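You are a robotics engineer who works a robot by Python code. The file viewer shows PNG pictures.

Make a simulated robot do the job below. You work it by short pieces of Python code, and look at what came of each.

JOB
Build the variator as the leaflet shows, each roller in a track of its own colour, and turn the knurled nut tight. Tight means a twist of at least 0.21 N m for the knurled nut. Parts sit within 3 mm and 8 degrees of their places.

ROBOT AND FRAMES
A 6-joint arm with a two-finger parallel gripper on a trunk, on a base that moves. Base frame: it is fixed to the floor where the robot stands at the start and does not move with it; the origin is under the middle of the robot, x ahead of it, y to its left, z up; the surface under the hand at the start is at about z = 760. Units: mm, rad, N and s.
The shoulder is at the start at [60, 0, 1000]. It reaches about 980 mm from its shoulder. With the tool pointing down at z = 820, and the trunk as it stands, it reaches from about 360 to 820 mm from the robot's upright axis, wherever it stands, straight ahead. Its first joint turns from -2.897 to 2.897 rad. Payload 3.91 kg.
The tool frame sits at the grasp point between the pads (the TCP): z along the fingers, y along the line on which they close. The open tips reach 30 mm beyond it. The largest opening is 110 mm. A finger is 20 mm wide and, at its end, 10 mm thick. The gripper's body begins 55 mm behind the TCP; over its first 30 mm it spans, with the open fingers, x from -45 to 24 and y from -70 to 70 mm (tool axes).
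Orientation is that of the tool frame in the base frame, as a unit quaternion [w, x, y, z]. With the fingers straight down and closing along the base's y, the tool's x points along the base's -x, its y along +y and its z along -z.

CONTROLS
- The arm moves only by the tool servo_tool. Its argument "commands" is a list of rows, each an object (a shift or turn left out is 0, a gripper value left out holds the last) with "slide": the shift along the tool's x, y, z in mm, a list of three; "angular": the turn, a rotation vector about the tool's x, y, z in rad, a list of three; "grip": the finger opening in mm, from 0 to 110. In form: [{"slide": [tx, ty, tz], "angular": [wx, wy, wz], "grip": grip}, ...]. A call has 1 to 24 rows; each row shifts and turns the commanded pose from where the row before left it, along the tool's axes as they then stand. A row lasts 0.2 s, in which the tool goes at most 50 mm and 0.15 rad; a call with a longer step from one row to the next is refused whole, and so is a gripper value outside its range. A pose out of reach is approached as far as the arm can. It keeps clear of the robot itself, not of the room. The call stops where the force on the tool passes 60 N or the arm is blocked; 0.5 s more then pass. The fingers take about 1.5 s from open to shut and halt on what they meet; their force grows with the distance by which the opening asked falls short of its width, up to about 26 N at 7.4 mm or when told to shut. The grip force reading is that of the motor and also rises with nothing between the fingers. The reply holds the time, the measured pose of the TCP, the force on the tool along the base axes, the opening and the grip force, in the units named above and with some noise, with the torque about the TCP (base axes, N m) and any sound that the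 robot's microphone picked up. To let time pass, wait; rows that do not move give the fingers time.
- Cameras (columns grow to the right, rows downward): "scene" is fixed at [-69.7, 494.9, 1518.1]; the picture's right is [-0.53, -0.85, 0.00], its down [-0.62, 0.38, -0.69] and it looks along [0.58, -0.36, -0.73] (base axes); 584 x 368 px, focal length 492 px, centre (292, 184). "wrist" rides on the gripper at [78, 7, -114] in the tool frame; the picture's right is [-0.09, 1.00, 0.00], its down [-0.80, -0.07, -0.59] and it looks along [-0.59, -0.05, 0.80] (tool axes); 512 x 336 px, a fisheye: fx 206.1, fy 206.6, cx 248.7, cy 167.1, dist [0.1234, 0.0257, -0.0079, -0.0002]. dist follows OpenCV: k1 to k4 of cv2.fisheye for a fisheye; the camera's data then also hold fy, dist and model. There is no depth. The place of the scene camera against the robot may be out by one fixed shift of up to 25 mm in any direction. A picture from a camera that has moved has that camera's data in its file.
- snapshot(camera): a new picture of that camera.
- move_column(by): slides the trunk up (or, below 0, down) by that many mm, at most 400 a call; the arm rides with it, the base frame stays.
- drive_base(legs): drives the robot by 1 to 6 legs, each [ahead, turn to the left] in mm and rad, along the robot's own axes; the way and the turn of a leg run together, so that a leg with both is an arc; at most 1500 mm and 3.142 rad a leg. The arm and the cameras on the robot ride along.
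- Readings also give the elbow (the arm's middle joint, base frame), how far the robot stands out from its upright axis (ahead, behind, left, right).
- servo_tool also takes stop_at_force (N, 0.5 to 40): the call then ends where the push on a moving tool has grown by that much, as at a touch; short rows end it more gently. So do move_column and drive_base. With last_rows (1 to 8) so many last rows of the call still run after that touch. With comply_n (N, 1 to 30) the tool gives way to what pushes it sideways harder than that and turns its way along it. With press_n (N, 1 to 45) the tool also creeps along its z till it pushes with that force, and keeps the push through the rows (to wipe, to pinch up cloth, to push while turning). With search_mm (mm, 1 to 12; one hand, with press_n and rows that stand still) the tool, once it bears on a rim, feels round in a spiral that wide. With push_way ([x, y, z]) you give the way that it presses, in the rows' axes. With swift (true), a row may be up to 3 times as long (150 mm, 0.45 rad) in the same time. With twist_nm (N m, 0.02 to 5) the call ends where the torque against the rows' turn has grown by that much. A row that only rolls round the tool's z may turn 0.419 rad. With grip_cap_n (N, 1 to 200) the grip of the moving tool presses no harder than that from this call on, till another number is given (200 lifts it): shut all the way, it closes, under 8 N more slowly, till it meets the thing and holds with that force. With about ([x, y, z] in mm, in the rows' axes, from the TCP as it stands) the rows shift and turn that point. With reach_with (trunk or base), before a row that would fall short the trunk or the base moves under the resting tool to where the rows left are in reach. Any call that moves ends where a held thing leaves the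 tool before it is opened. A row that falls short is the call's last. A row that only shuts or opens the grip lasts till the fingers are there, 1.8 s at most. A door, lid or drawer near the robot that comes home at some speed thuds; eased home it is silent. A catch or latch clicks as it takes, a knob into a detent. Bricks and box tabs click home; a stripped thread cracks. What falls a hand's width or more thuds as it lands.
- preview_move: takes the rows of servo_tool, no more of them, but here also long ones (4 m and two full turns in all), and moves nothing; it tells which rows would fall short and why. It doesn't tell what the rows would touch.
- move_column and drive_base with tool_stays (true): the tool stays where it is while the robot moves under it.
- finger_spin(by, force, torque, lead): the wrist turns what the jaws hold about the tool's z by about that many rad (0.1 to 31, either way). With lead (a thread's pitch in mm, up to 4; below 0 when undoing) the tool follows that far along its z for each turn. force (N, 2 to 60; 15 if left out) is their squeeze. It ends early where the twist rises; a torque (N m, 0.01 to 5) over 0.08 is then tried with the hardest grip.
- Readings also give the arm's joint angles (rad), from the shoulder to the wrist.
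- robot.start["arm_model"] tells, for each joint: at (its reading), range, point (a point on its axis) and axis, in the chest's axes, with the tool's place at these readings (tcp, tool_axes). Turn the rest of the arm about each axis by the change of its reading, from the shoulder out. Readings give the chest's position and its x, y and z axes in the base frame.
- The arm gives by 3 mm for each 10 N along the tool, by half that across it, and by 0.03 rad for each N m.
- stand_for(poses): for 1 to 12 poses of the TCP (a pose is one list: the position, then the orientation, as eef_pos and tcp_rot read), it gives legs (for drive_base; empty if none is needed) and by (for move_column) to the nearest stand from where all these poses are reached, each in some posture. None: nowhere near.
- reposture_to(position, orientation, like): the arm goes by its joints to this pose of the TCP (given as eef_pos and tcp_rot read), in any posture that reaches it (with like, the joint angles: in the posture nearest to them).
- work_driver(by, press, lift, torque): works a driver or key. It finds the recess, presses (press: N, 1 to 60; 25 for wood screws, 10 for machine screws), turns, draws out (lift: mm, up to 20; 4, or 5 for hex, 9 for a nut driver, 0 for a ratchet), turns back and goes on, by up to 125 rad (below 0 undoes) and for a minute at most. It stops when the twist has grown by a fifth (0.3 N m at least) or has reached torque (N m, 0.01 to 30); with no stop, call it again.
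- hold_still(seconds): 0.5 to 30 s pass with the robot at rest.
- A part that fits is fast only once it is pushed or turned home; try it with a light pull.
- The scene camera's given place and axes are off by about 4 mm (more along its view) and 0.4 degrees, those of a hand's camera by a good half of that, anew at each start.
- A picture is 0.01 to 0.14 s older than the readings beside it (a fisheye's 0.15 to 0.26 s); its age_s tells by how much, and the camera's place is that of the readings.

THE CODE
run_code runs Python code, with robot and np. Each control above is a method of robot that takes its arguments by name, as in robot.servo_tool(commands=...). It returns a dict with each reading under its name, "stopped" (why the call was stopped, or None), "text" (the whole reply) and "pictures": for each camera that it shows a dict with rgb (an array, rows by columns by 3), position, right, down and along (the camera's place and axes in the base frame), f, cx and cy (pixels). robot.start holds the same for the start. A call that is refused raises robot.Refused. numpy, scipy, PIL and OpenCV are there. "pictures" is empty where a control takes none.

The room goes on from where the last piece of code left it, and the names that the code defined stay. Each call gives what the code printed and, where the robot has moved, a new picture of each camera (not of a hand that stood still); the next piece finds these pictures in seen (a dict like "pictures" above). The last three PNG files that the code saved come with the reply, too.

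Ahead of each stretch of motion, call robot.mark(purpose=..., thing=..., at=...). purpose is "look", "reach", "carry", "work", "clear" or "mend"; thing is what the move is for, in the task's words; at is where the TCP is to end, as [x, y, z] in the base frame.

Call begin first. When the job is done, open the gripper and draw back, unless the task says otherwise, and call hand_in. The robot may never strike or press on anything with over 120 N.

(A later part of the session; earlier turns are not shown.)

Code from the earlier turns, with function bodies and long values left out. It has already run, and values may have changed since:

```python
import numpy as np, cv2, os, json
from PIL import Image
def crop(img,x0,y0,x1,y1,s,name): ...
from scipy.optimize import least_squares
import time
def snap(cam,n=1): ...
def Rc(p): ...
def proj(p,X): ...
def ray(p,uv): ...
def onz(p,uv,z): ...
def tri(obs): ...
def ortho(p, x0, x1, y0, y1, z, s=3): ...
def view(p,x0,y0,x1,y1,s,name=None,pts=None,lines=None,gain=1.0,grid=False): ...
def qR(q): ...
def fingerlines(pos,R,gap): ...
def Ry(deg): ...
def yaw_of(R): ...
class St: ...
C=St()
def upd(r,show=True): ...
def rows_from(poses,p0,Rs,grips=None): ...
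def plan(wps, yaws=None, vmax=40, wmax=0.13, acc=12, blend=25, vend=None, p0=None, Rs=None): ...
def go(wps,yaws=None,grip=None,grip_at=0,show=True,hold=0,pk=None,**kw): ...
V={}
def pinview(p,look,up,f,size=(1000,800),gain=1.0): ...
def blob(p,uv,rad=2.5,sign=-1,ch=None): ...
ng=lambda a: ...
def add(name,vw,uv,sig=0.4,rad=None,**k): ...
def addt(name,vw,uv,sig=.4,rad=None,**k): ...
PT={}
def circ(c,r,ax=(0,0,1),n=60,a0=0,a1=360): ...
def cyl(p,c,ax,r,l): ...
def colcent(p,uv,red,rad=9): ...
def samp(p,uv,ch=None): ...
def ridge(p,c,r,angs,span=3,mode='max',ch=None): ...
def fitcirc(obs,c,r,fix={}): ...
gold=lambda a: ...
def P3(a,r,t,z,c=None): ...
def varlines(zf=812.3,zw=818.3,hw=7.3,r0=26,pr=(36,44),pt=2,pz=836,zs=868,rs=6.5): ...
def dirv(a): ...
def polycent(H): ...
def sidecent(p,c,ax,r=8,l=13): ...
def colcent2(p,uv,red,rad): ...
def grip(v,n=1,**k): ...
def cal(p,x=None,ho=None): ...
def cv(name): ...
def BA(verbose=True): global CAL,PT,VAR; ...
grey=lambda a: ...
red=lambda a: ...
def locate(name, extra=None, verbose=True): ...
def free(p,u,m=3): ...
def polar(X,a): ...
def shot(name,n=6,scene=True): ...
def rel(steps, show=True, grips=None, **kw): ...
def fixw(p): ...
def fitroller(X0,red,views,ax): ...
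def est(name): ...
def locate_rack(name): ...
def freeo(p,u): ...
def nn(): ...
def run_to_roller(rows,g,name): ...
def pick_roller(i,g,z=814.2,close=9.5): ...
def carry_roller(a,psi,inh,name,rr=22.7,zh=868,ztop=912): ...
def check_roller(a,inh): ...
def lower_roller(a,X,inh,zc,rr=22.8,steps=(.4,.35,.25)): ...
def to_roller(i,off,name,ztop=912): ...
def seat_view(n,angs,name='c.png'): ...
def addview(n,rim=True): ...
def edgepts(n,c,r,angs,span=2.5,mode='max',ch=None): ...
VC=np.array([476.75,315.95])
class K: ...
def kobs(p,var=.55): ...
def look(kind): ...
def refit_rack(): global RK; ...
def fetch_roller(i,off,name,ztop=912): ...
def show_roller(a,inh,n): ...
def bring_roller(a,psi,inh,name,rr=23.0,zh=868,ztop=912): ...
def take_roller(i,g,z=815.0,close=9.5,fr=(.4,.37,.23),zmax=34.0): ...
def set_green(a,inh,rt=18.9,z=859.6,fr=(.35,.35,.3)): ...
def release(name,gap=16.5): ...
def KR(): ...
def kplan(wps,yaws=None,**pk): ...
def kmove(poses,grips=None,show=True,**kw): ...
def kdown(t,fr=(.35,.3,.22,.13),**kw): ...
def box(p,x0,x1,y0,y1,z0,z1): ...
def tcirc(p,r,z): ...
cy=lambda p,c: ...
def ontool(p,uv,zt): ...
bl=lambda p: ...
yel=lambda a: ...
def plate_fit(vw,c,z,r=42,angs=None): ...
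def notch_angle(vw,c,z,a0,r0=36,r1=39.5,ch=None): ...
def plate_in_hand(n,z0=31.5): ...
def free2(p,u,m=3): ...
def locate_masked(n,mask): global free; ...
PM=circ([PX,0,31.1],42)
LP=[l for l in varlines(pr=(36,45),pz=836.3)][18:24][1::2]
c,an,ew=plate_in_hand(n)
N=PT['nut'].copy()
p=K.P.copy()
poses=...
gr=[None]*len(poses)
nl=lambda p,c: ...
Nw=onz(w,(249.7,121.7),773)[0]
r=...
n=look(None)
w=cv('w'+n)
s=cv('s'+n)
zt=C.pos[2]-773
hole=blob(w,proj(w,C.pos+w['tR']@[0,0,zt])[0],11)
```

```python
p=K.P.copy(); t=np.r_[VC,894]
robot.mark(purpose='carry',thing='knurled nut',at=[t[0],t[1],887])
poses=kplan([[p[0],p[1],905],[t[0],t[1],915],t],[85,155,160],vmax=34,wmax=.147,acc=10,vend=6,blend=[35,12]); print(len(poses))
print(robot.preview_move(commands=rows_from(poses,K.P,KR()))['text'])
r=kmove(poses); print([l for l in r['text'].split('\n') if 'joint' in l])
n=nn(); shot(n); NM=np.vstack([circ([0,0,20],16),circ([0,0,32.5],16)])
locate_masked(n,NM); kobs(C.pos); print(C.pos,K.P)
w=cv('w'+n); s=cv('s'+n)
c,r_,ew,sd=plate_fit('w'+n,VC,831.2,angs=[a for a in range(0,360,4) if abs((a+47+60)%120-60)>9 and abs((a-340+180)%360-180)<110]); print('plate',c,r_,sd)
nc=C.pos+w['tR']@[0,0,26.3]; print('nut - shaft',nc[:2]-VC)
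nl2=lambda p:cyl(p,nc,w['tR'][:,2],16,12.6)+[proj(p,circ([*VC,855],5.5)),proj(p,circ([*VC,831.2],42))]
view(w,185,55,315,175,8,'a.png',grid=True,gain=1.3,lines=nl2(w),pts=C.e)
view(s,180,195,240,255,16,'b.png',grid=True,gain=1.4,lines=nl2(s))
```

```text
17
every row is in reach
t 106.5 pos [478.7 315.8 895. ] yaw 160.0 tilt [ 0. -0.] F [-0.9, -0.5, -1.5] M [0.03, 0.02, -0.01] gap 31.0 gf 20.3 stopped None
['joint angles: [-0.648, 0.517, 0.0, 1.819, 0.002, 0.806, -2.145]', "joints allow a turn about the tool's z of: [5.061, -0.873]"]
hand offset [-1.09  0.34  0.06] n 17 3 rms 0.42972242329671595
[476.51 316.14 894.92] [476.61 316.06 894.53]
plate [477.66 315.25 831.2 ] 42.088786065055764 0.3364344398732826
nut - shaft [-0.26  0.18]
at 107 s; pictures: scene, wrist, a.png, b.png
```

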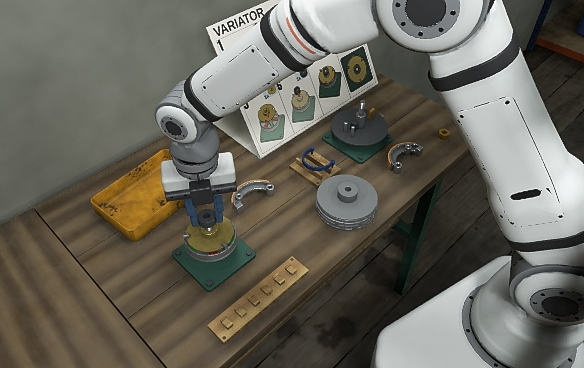

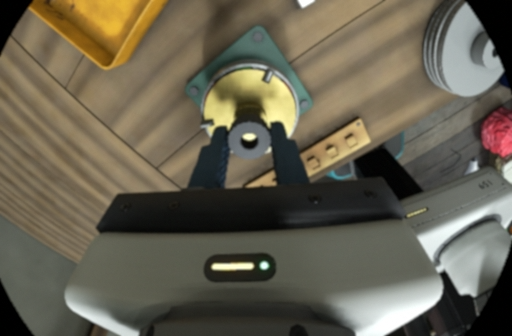

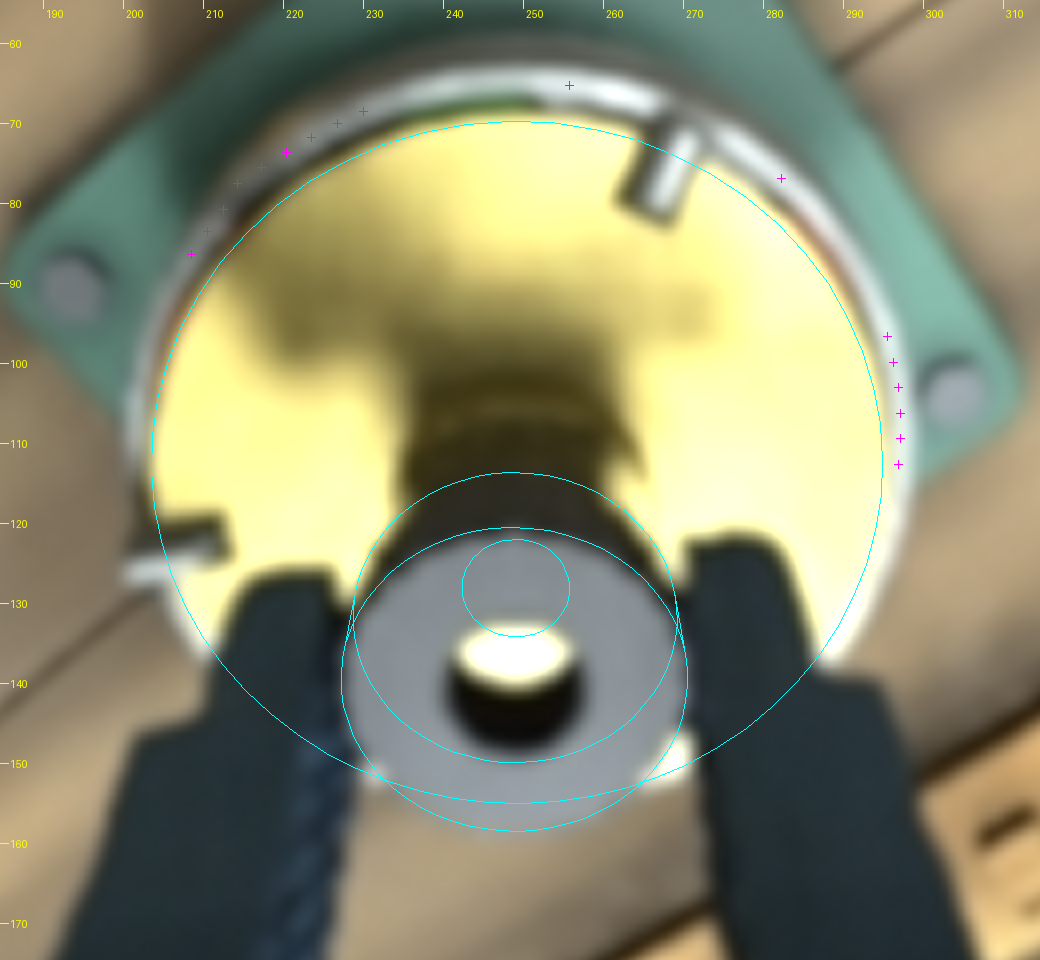

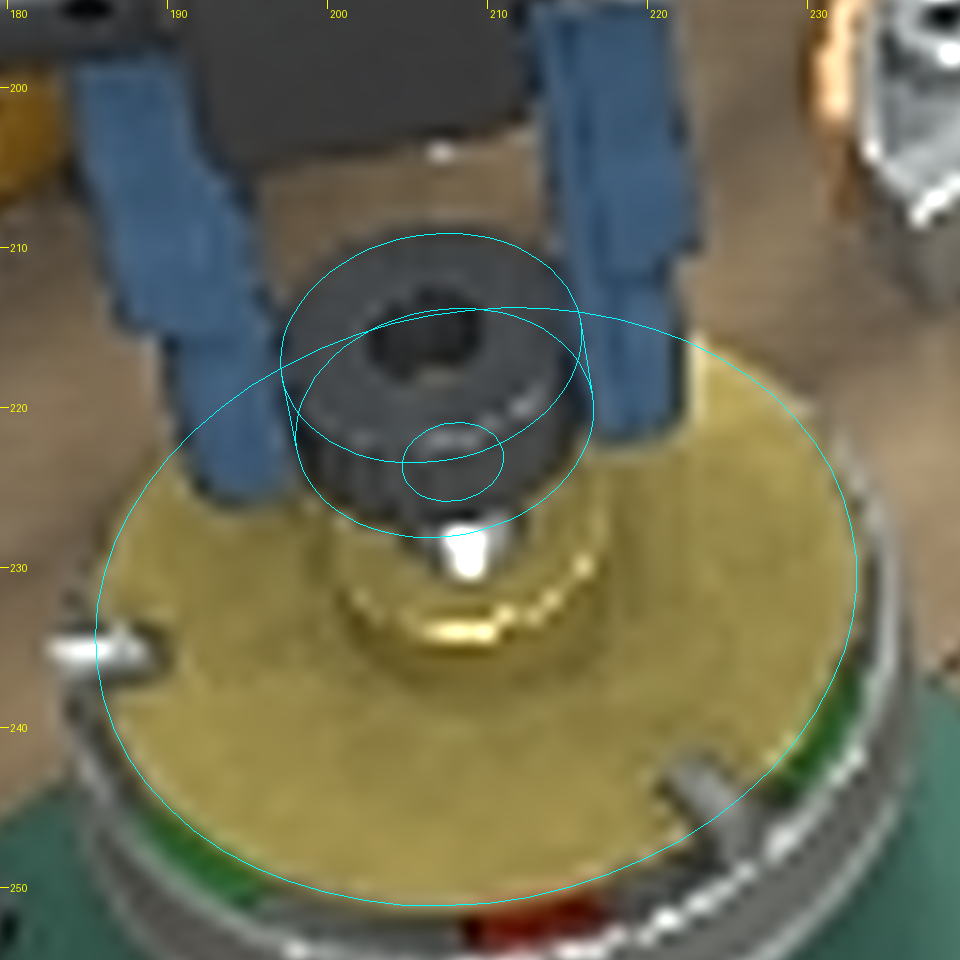

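```python
hs=blob(s,(206.1,215.6),5); X,e_=tri([(w,(249.0,140.6)),(s,hs)]); print(hs,X,e_,'vs shaft',X[:2]-VC,'in tool',w['tR'].T@(X-C.pos))
d=np.clip(VC-X[:2],-1,1)*.7
r=kdown(np.r_[K.P[:2]+d,882],fr=np.array([2,2,1.5,1.5,1.5,1.5,1.5,1])/12.5,stop_at_force=3)
n=nn(); shot(n); locate_masked(n,NM); print(C.pos,K.P)
w=cv('w'+n); s=cv('s'+n)
hs=blob(s,proj(s,C.pos+w['tR']@[0,0,19])[0],5); X,e_=tri([(w,(249.0,140.6)),(s,hs)]); print(hs,X,e_,'vs shaft',X[:2]-VC)
view(w,205,95,295,180,10,'a.png',grid=True,gain=1.5)
view(s,180,195,240,255,16,'b.png',grid=True,gain=1.5)
```

```text
[206.52 215.53] [476.94 315.73 876.02] [array([ 0.1, -0. ]), array([-0., -0.])] vs shaft [ 0.19 -0.22] in tool [ 0.56  0.23 18.9 ]
t 108.2 pos [477.  315.8 887. ] yaw 159.9 tilt [ 0. -0.] F [-0.8, -0.5, -0.2] M [-0.05, 0.04, -0.02] gap 31.0 gf 20.3 stopped stopped in row 6: the force on the tool changed by as much as was asked; the commanded pose now lies on the row's line, as far along as the tool got
time_s: 108.2
eef_pos: [477.0, 315.8, 887.0]
tcp_rot: [0.0, 0.985, -0.175, 0.0]
ft_force: [-0.8, -0.5, -0.2]
moment: [-0.05, 0.04, -0.02]
finger_gap: 31.0
gripper_force: 20.3
joint angles: [-0.649, 0.527, 0.0, 1.827, 0.002, 0.789, -2.143]
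elbow: [247.3, 141.7, 1329.1]
joints allow a turn about the tool's z of: [5.061, -0.873]
trunk travel left (down, up): [-425.0, 185.0]
robot x, y, heading: [1.1, -1.0, 0.004]
stands out: [574.0, 260.0, 377.0, 263.0]
chest position: [0.8, -0.6, 999.5]
chest axes: [[1.0, 0.0, -0.0003], [0.0, 1.0, -0.0002], [0.0003, 0.0002, 1.0]]
stopped in row 6: the force on the tool changed by as much as was asked; the commanded pose now lies on the row's line, as far along as the tool got
hand offset [-0.58  0.39 -0.54] n 15 3 rms 0.44037172317622875
[475.57 315.9  886.42] [476.48 316.22 887.  ]
[206.92 218.95] [476.25 315.87 867.7 ] [array([-0.5,  0. ]), array([ 0.2, -0. ])] vs shaft [-0.5  -0.08]
at 108 s; pictures: scene, wrist, a.png, b.png
```

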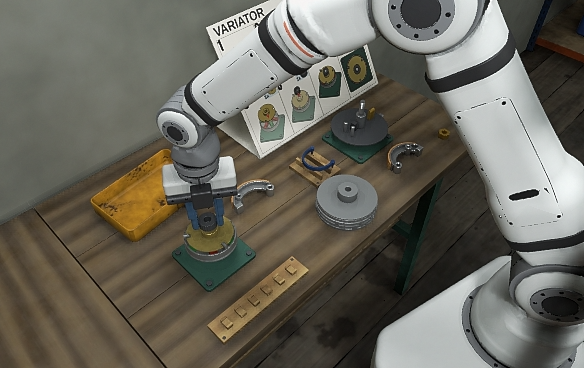

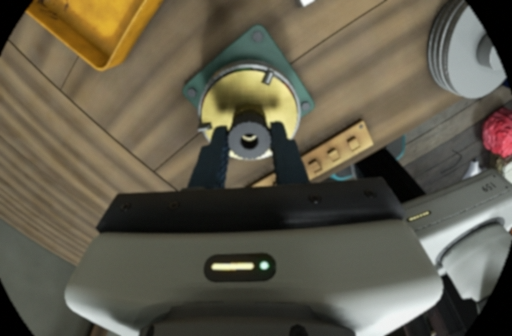

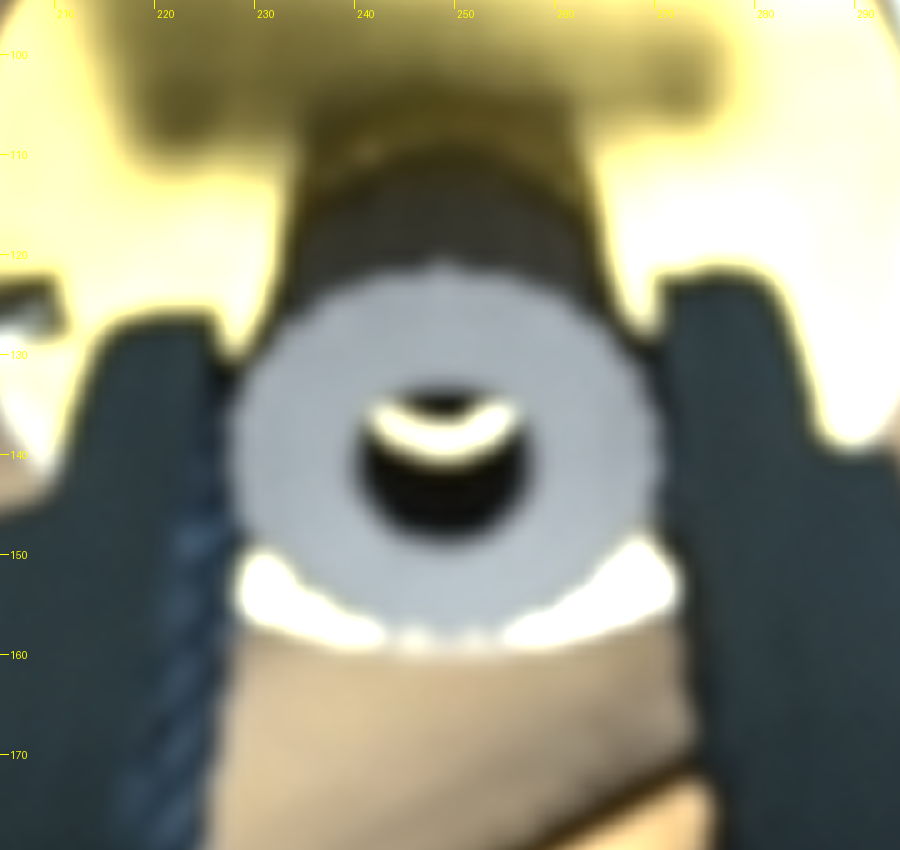

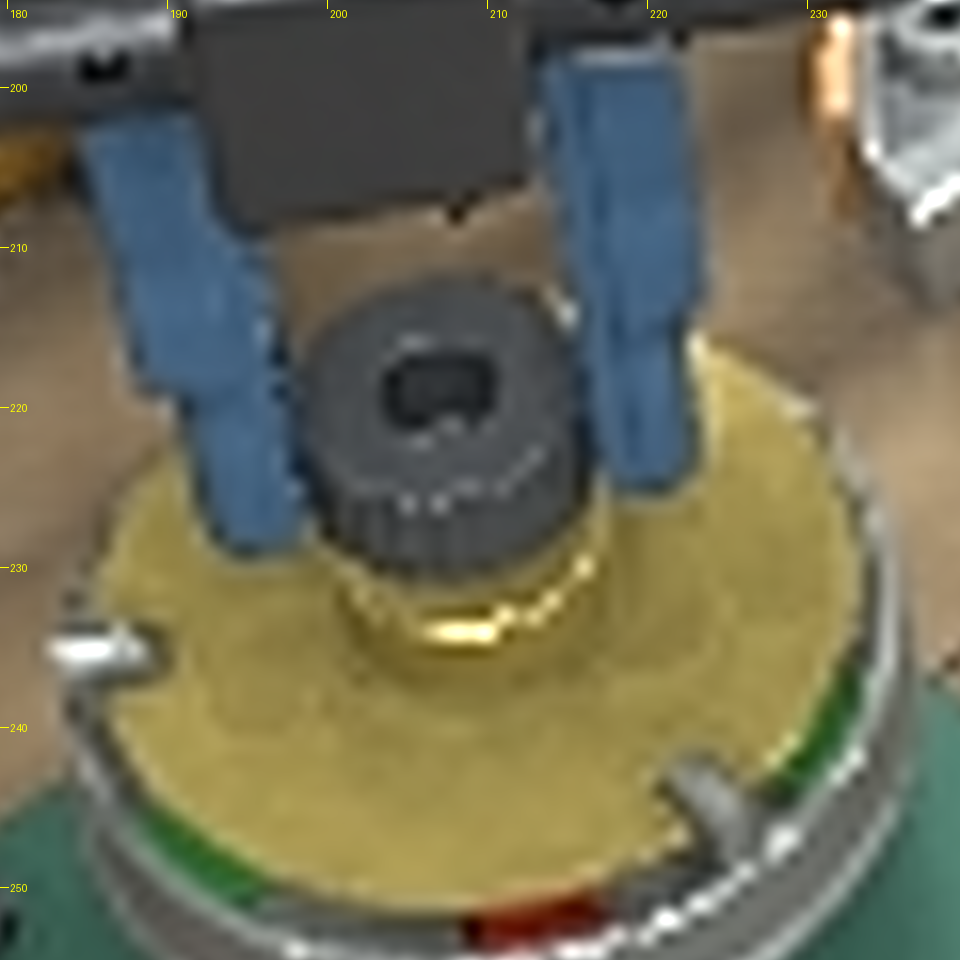

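```python
robot.mark(purpose='work',thing='knurled nut',at=[VC[0],VC[1],876])
sl=C.R.T@np.array([.4,0,0])
rows=[{'slide':[float(sl[0]),float(sl[1]),0.],'angular':[0,0,.1]},{'angular':[0,0,.2]}]+[{'angular':[0,0,.3]}]*14+[{'angular':[0,0,.2]},{'angular':[0,0,.1]}]
r=upd(robot.servo_tool(commands=rows,press_n=4,twist_nm=.15)); print(r['text'])
def nutlook():
    n=nn(); shot(n); locate_masked(n,NM); w=cv('w'+n); s=cv('s'+n); print('real',C.pos,'vs shaft',C.pos[:2]-VC)
    view(w,195,85,305,185,9,'a.png',grid=True,gain=1.4,lines=[proj(w,circ([*VC,867.7],16))])
    view(s,180,195,240,255,16,'b.png',grid=True,gain=1.5,lines=[proj(s,circ([*VC,867.7],16))]); return n,w,s
n,w,s=nutlook()
```

```text
t 112.3 pos [476.8 315.8 882.5] yaw -115.2 tilt [ 0.12 -0.19] F [1.9, -1.8, 3.1] M [-0.04, 0.03, 0.03] gap 31.0 gf 20.2 stopped None
time_s: 112.3
eef_pos: [476.8, 315.8, 882.5]
tcp_rot: [0.002, 0.844, 0.536, 0.0]
ft_force: [1.9, -1.8, 3.1]
moment: [-0.04, 0.03, 0.03]
finger_gap: 31.0
gripper_force: 20.2
joint angles: [-0.649, 0.536, 0.0, 1.831, -0.005, 0.777, 2.662]
elbow: [248.5, 143.1, 1323.6]
joints allow a turn about the tool's z of: [0.349, -5.585]
trunk travel left (down, up): [-425.0, 185.0]
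robot x, y, heading: [1.1, -1.0, 0.004]
stands out: [539.0, 260.0, 410.0, 263.0]
chest position: [0.6, -0.9, 999.6]
chest axes: [[1.0, 0.0, -0.0001], [0.0, 1.0, 0.0002], [0.0001, -0.0002, 1.0]]
hand offset [-0.66 -0.13 -0.2 ] n 19 4 rms 1.857405167642113
real [475.75 315.07 881.97] vs shaft [-1.   -0.88]
at 112 s; pictures: scene, wrist, a.png, b.png
```

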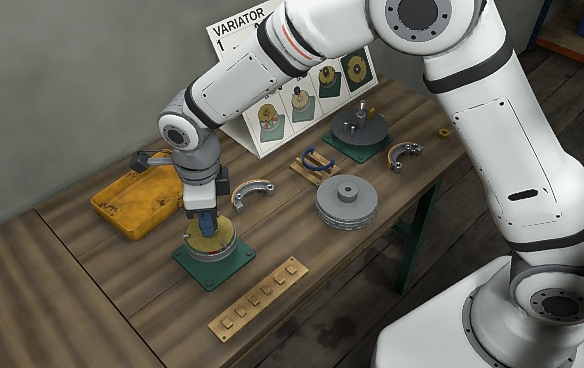

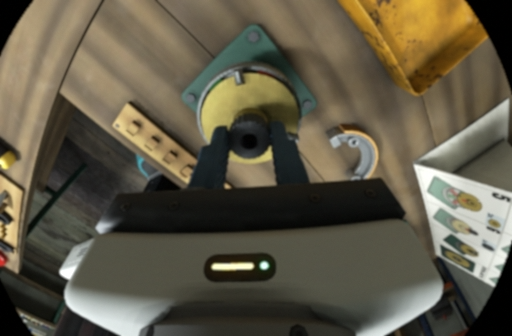

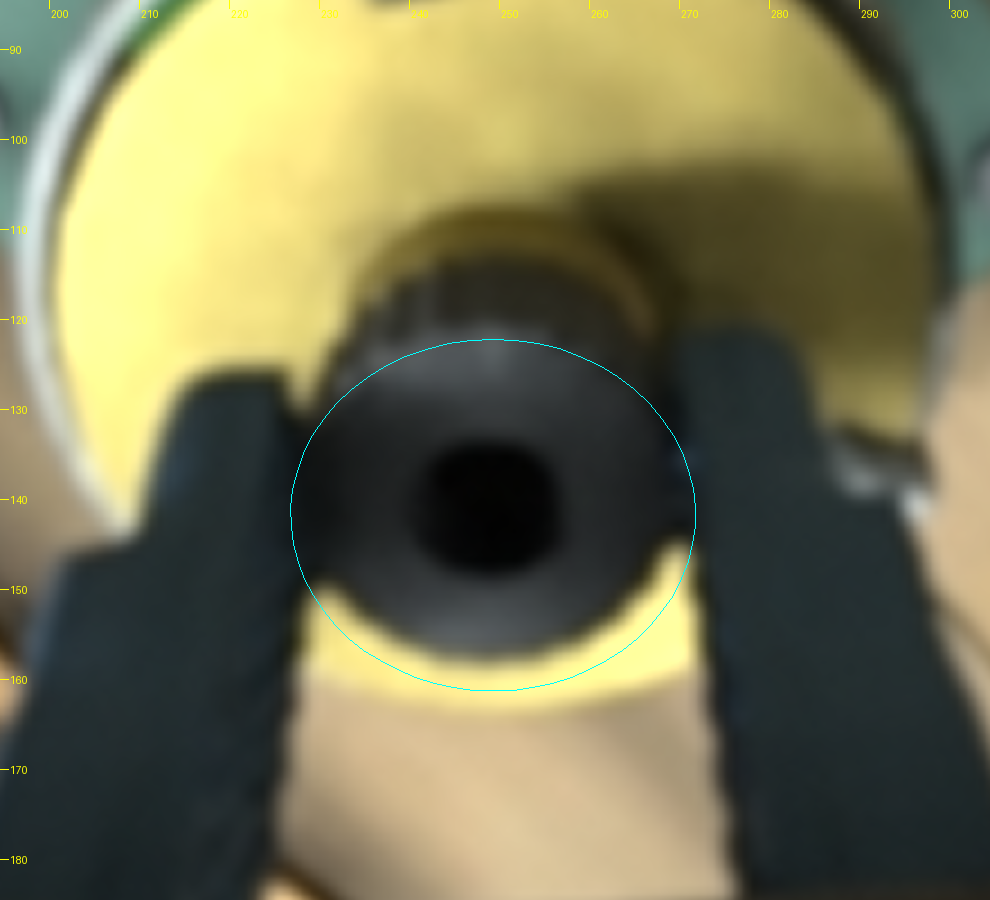

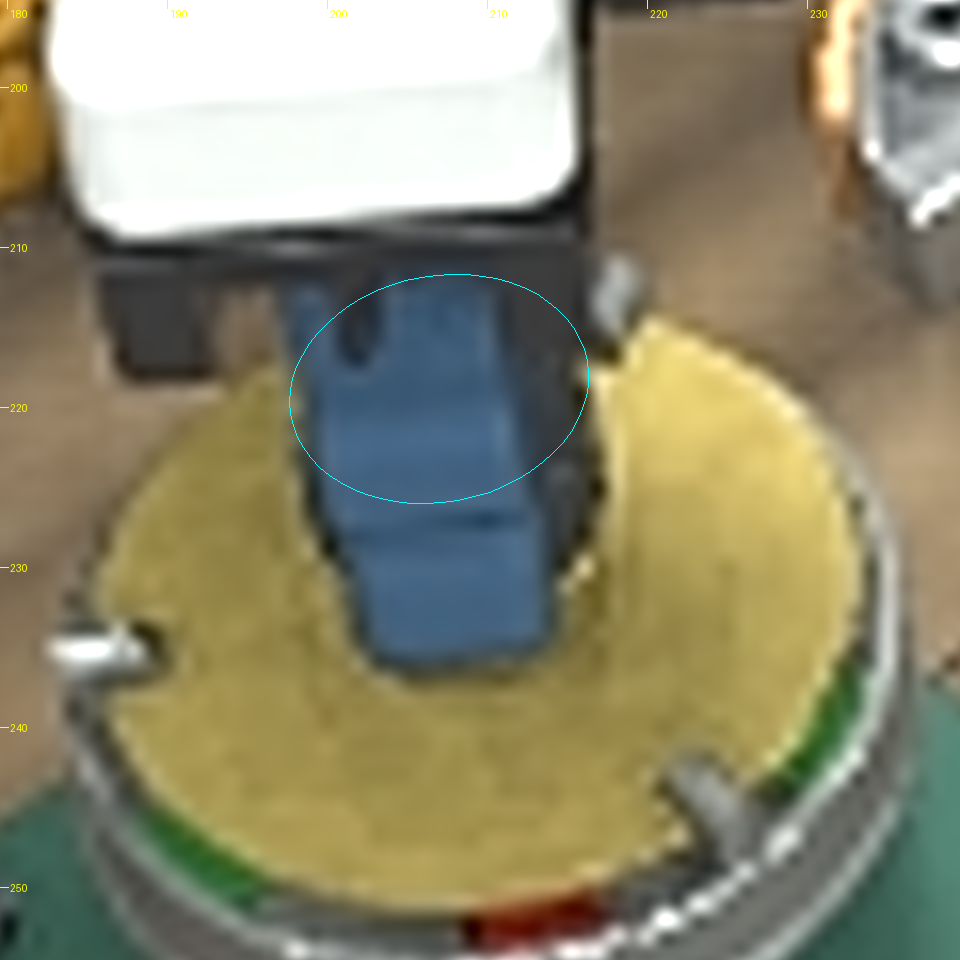

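```python
robot.mark(purpose='work',thing='knurled nut',at=[VC[0],VC[1],876])
r=upd(robot.finger_spin(by=12.6,force=15,torque=.3,lead=1.75)); print(r['text'])
n,w,s=nutlook()
def nut_top(w,s):
    best=[]
    hw=blob(w,proj(w,[*VC,C.pos[2]-19])[0],11); print('wrist hole',hw,'z if on axis', [round(z,1) for z in [min(np.arange(850,872,.1),key=lambda z:np.linalg.norm(proj(w,[*VC,z])[0]-hw))]])
nut_top(w,s)
```

```text
t 168.6 pos [477.4 315.1 877.9] yaw 62.3 tilt [-0.14  1.12] F [-1.1, -0.6, -0.9] M [0.02, 0.01, -0.02] gap 48.4 gf 0.0 stopped None
time_s: 168.6
eef_pos: [477.4, 315.1, 877.9]
tcp_rot: [0.004, -0.517, 0.856, 0.009]
ft_force: [-1.1, -0.6, -0.9]
mean force: [-0.17, -0.06, 0.19]
moment: [0.02, 0.01, -0.02]
finger_gap: 48.4
gripper_force: 0.0
joint angles: [-0.641, 0.539, 0.0, 1.838, 0.024, 0.756, -0.461]
elbow: [253.2, 142.8, 1324.3]
trunk travel left (down, up): [-425.0, 185.0]
robot x, y, heading: [1.1, -1.0, 0.004]
stands out: [538.0, 260.0, 370.0, 263.0]
chest position: [0.6, -0.6, 999.5]
chest axes: [[1.0, 0.0, -0.0001], [0.0, 1.0, -0.0001], [0.0001, 0.0001, 1.0]]
fingers rolled: 12.601
strokes: 6
hand offset [-0.3   0.19 -0.68] n 14 4 rms 0.3822546338134331
real [477.36 316.03 877.56] vs shaft [0.61 0.08]
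wrist hole [248.57 143.29] z if on axis [np.float64(862.6)]
at 169 s; pictures: scene, wrist, a.png, b.png
```

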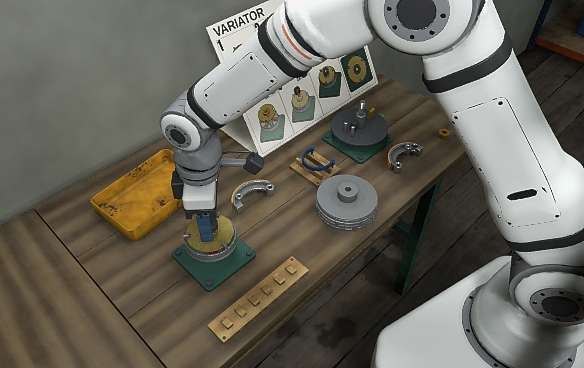

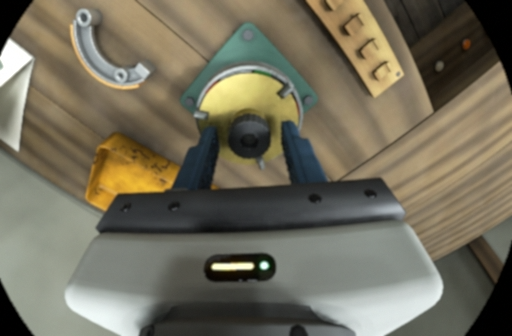

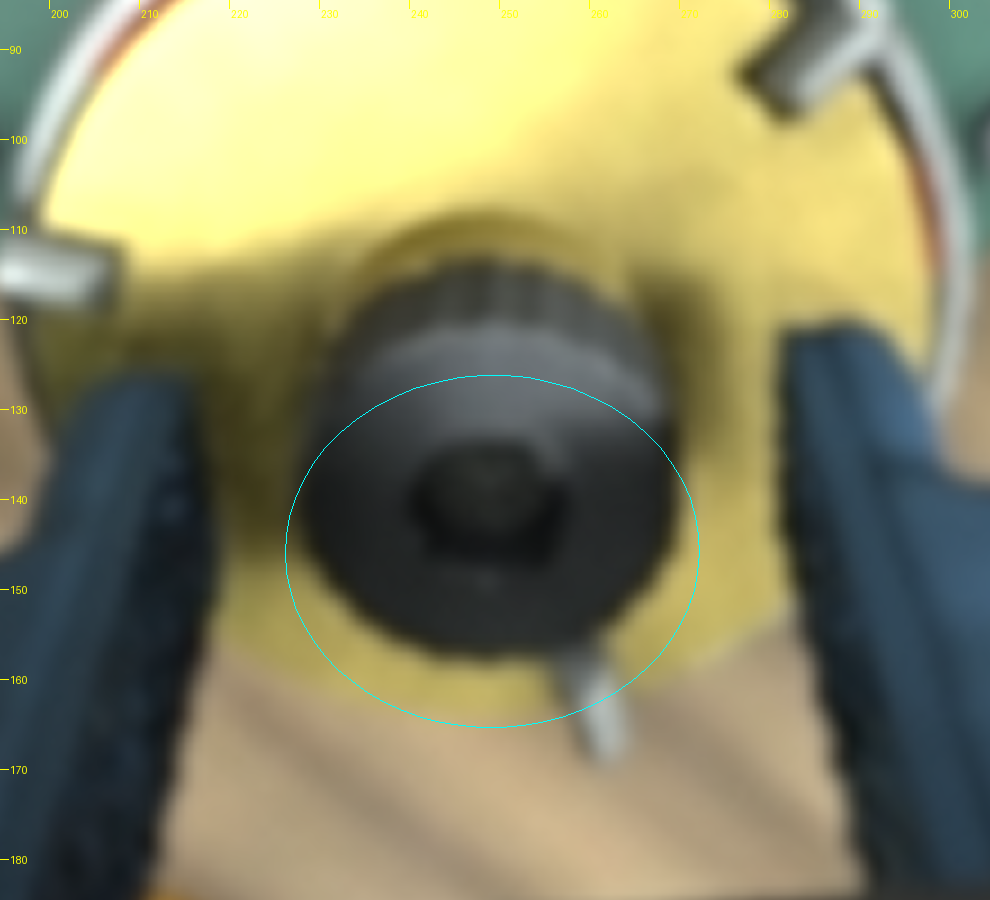

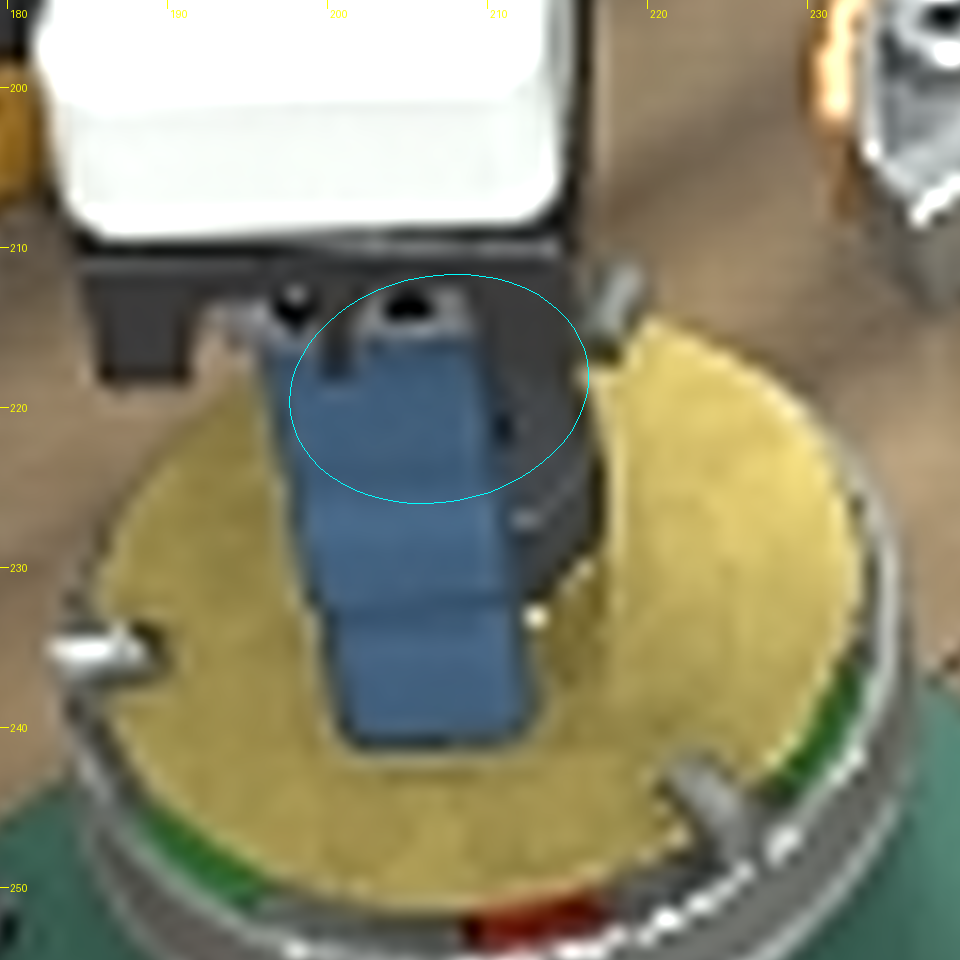

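```python
Rn=V['w'+n]['tR']; tp=np.r_[VC,C.pos[2]]
rows=rows_from([(tp,Ry(yaw_of(Rn)))],C.pos,Rn); print(rows)
r=upd(robot.servo_tool(commands=rows))
r=upd(robot.finger_spin(by=12.6,force=15,torque=.3,lead=1.75)); print(r['text'])
n,w,s=nutlook()
```

```text
[{'slide': [0.3575267983779647, 0.5048669453860021, -0.0006275943627115756], 'angular': [0.01022023907027305, 0.016188626490761526, -8.272834337340127e-05]}]
t 169.3 pos [476.4 315.9 877.8] yaw 62.2 tilt [-0.1  -0.06] F [0.5, 0.3, -0.5] M [0.03, -0.01, 0.03] gap 48.4 gf 0.0 stopped None
t 215.1 pos [476.4 316.2 873.9] yaw -35.0 tilt [-0.11  0.03] F [-0.7, -0.8, 0.3] M [0.02, 0.01, 0.01] gap 47.8 gf 0.0 stopped the twist at the wrist rose to the torque asked for
time_s: 215.1
eef_pos: [476.4, 316.2, 873.9]
tcp_rot: [-0.001, 0.301, 0.954, 0.0]
ft_force: [-0.7, -0.8, 0.3]
mean force: [-0.22, 0.06, 0.1]
moment: [0.02, 0.01, 0.01]
finger_gap: 47.8
gripper_force: 0.0
joint angles: [-0.646, 0.55, 0.0, 1.831, 0.005, 0.761, 1.255]
elbow: [252.4, 144.3, 1320.6]
trunk travel left (down, up): [-425.0, 185.0]
robot x, y, heading: [1.1, -1.0, 0.004]
stands out: [538.0, 260.0, 390.0, 263.0]
chest position: [0.6, -0.6, 999.5]
chest axes: [[1.0, 0.0, -0.0001], [0.0, 1.0, -0.0001], [0.0001, 0.0001, 1.0]]
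fingers rolled: 8.378
strokes: 6
stopped: the twist at the wrist rose to the torque asked for
hand offset [ 0.61 -0.17 -0.31] n 16 4 rms 1.173868119153027
real [477.45 316.1  874.1 ] vs shaft [0.7  0.15]
at 215 s; pictures: scene, wrist, a.png, b.png
```

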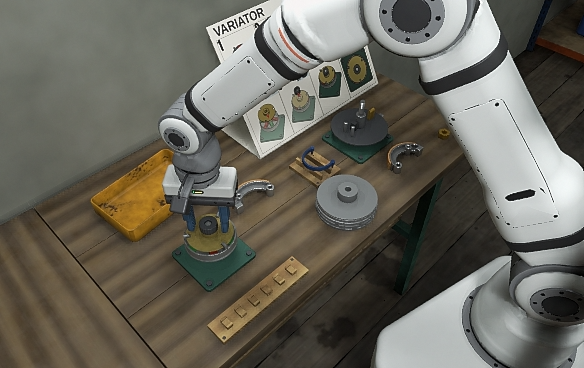

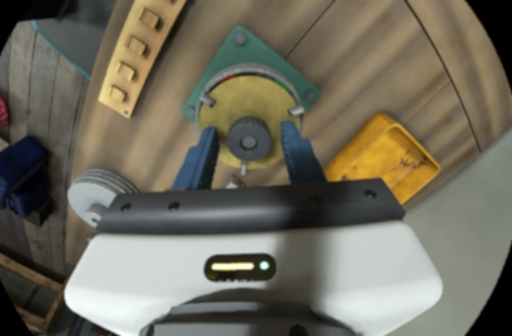

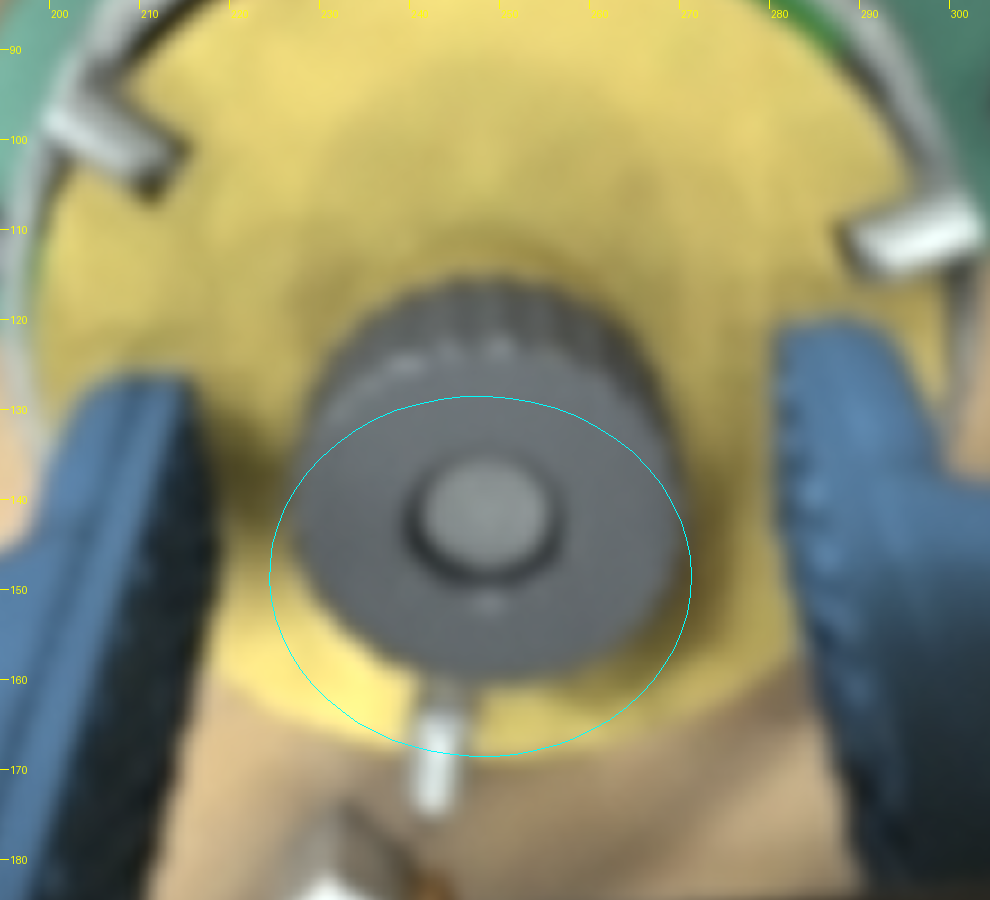

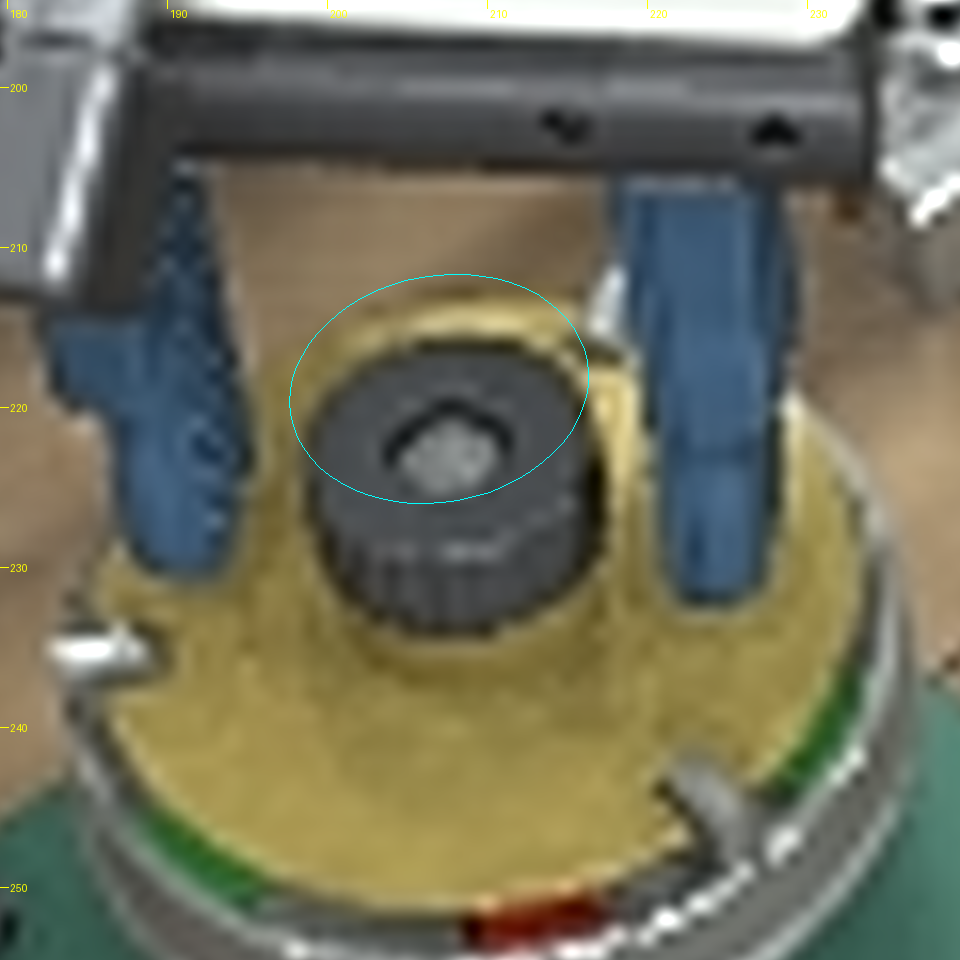

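```python
n=nn(); shot(n,12); locate_masked(n,NM); w=cv('w'+n); s=cv('s'+n)
lum=lambda a:a.mean(2)
# nut outline: top's far edge and bottom's near edge in the scene picture
def zfit(p,pts,r):
    return least_squares(lambda z:np.linalg.norm(onz(p,pts,z[0])[:,:2]-VC,axis=1)-r,[850.]).x[0]
et=ridge(s,[*VC,857],16,range(-60,30,6),3,'rise',yel); eb=ridge(s,[*VC,843],16,range(125,205,6),3,'rise',yel)
print('nut top z',zfit(s,et,16),'nut bottom z',zfit(s,eb,16))
s52=cv('s52'); eh=ridge(s52,[*VC,843],15,range(125,205,6),3,'fall',lum); print('hub top z (before the nut)',zfit(s52,eh,15))
a=view(s,190,205,230,245,14,gain=1.5,lines=[proj(s,circ([*VC,856.7],16)),proj(s,circ([*VC,843],16))])
b=view(s52,190,205,230,245,14,gain=1.2,lines=[proj(s,circ([*VC,843],15)),proj(s,circ([*VC,831.2],15))])
Image.fromarray(np.hstack([a,b])).save('a.png')
view(w,205,95,295,180,10,'b.png',gain=1.4,lines=[proj(w,circ([*VC,856.7],16)),proj(w,circ([*VC,843],16))])
```

```text
hand offset [-0.19 -0.18 -0.19] n 16 5 rms 1.9313185634089178
nut top z 856.8926200378921 nut bottom z 844.9559389751084
hub top z (before the nut) 843.1462014237057
at 215 s; pictures: a.png, b.png
```

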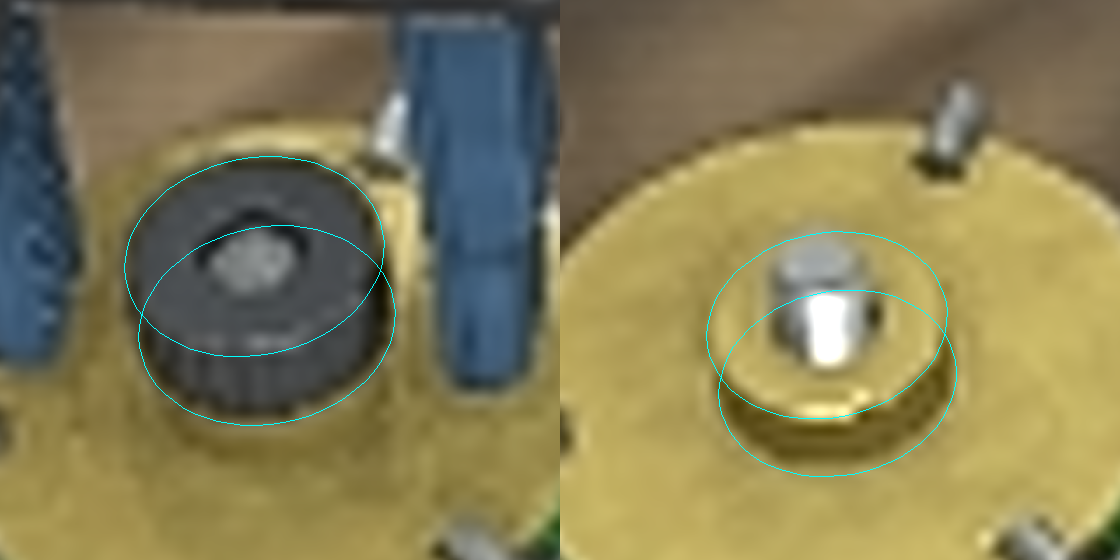

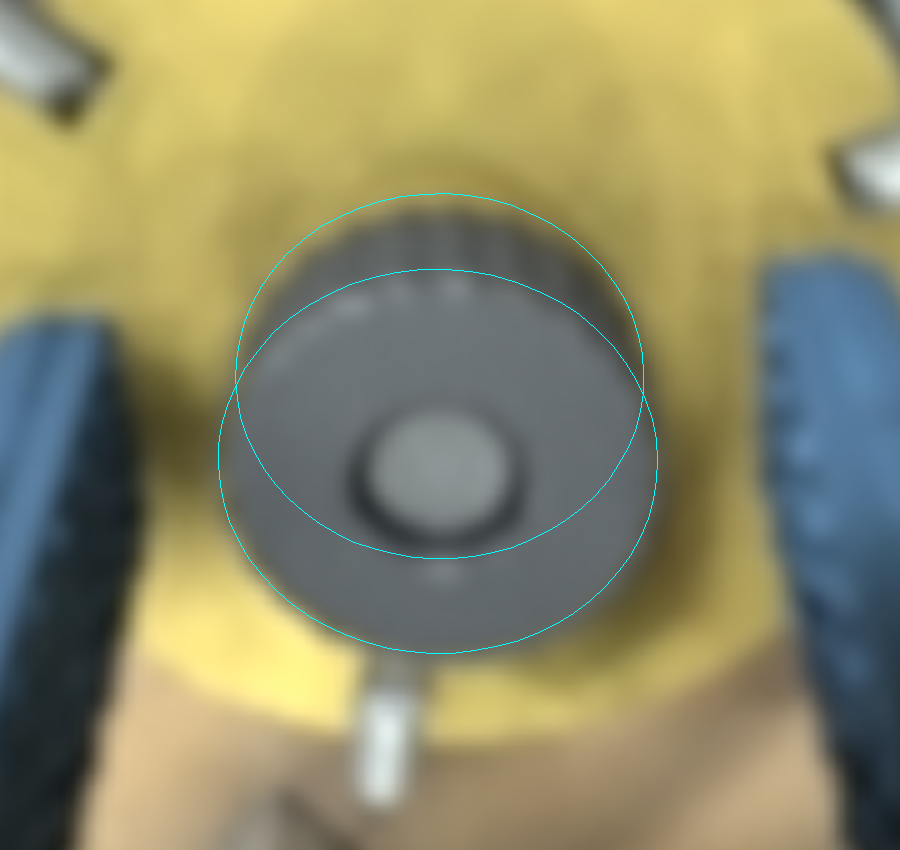

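```python
K.P=C.pos.copy(); K.yaw=yaw_of(C.R); K.E=np.zeros(2)
t=[K.P[0]-25,K.P[1]-70,1000]
robot.mark(purpose='clear',thing='knurled nut',at=t)
kmove(kplan([[K.P[0],K.P[1],935],t],vmax=32,acc=8,vend=7,blend=25))
n=nn(); w,s=shot(n)
view(s,170,195,255,295,10,'a.png',gain=1.3)
a=np.array(view(V['s0'],70,60,500,350,2.2)); b=np.array(view(s,70,60,500,350,2.2)); Image.fromarray(np.vstack([a,b])).save('b.png')
view(w,170,10,400,190,5,'c.png',gain=1.2)
print([ (l.get('time_s'),k,l[k]) for l in C.log for k in l if 'sound' in k or 'heard' in k])
print(max(np.linalg.norm(l['ft_force']) for l in C.log))
```

```text
t 217.3 pos [453.  244.  998.8] yaw -35.0 tilt [-0.07  0.14] F [-0.5, 0.6, -0.7] M [-0.02, 0.02, -0.02] gap 47.8 gf 0.1 stopped None
[]
4.057092555020159
at 217 s; pictures: scene, wrist, a.png, b.png, c.png
```

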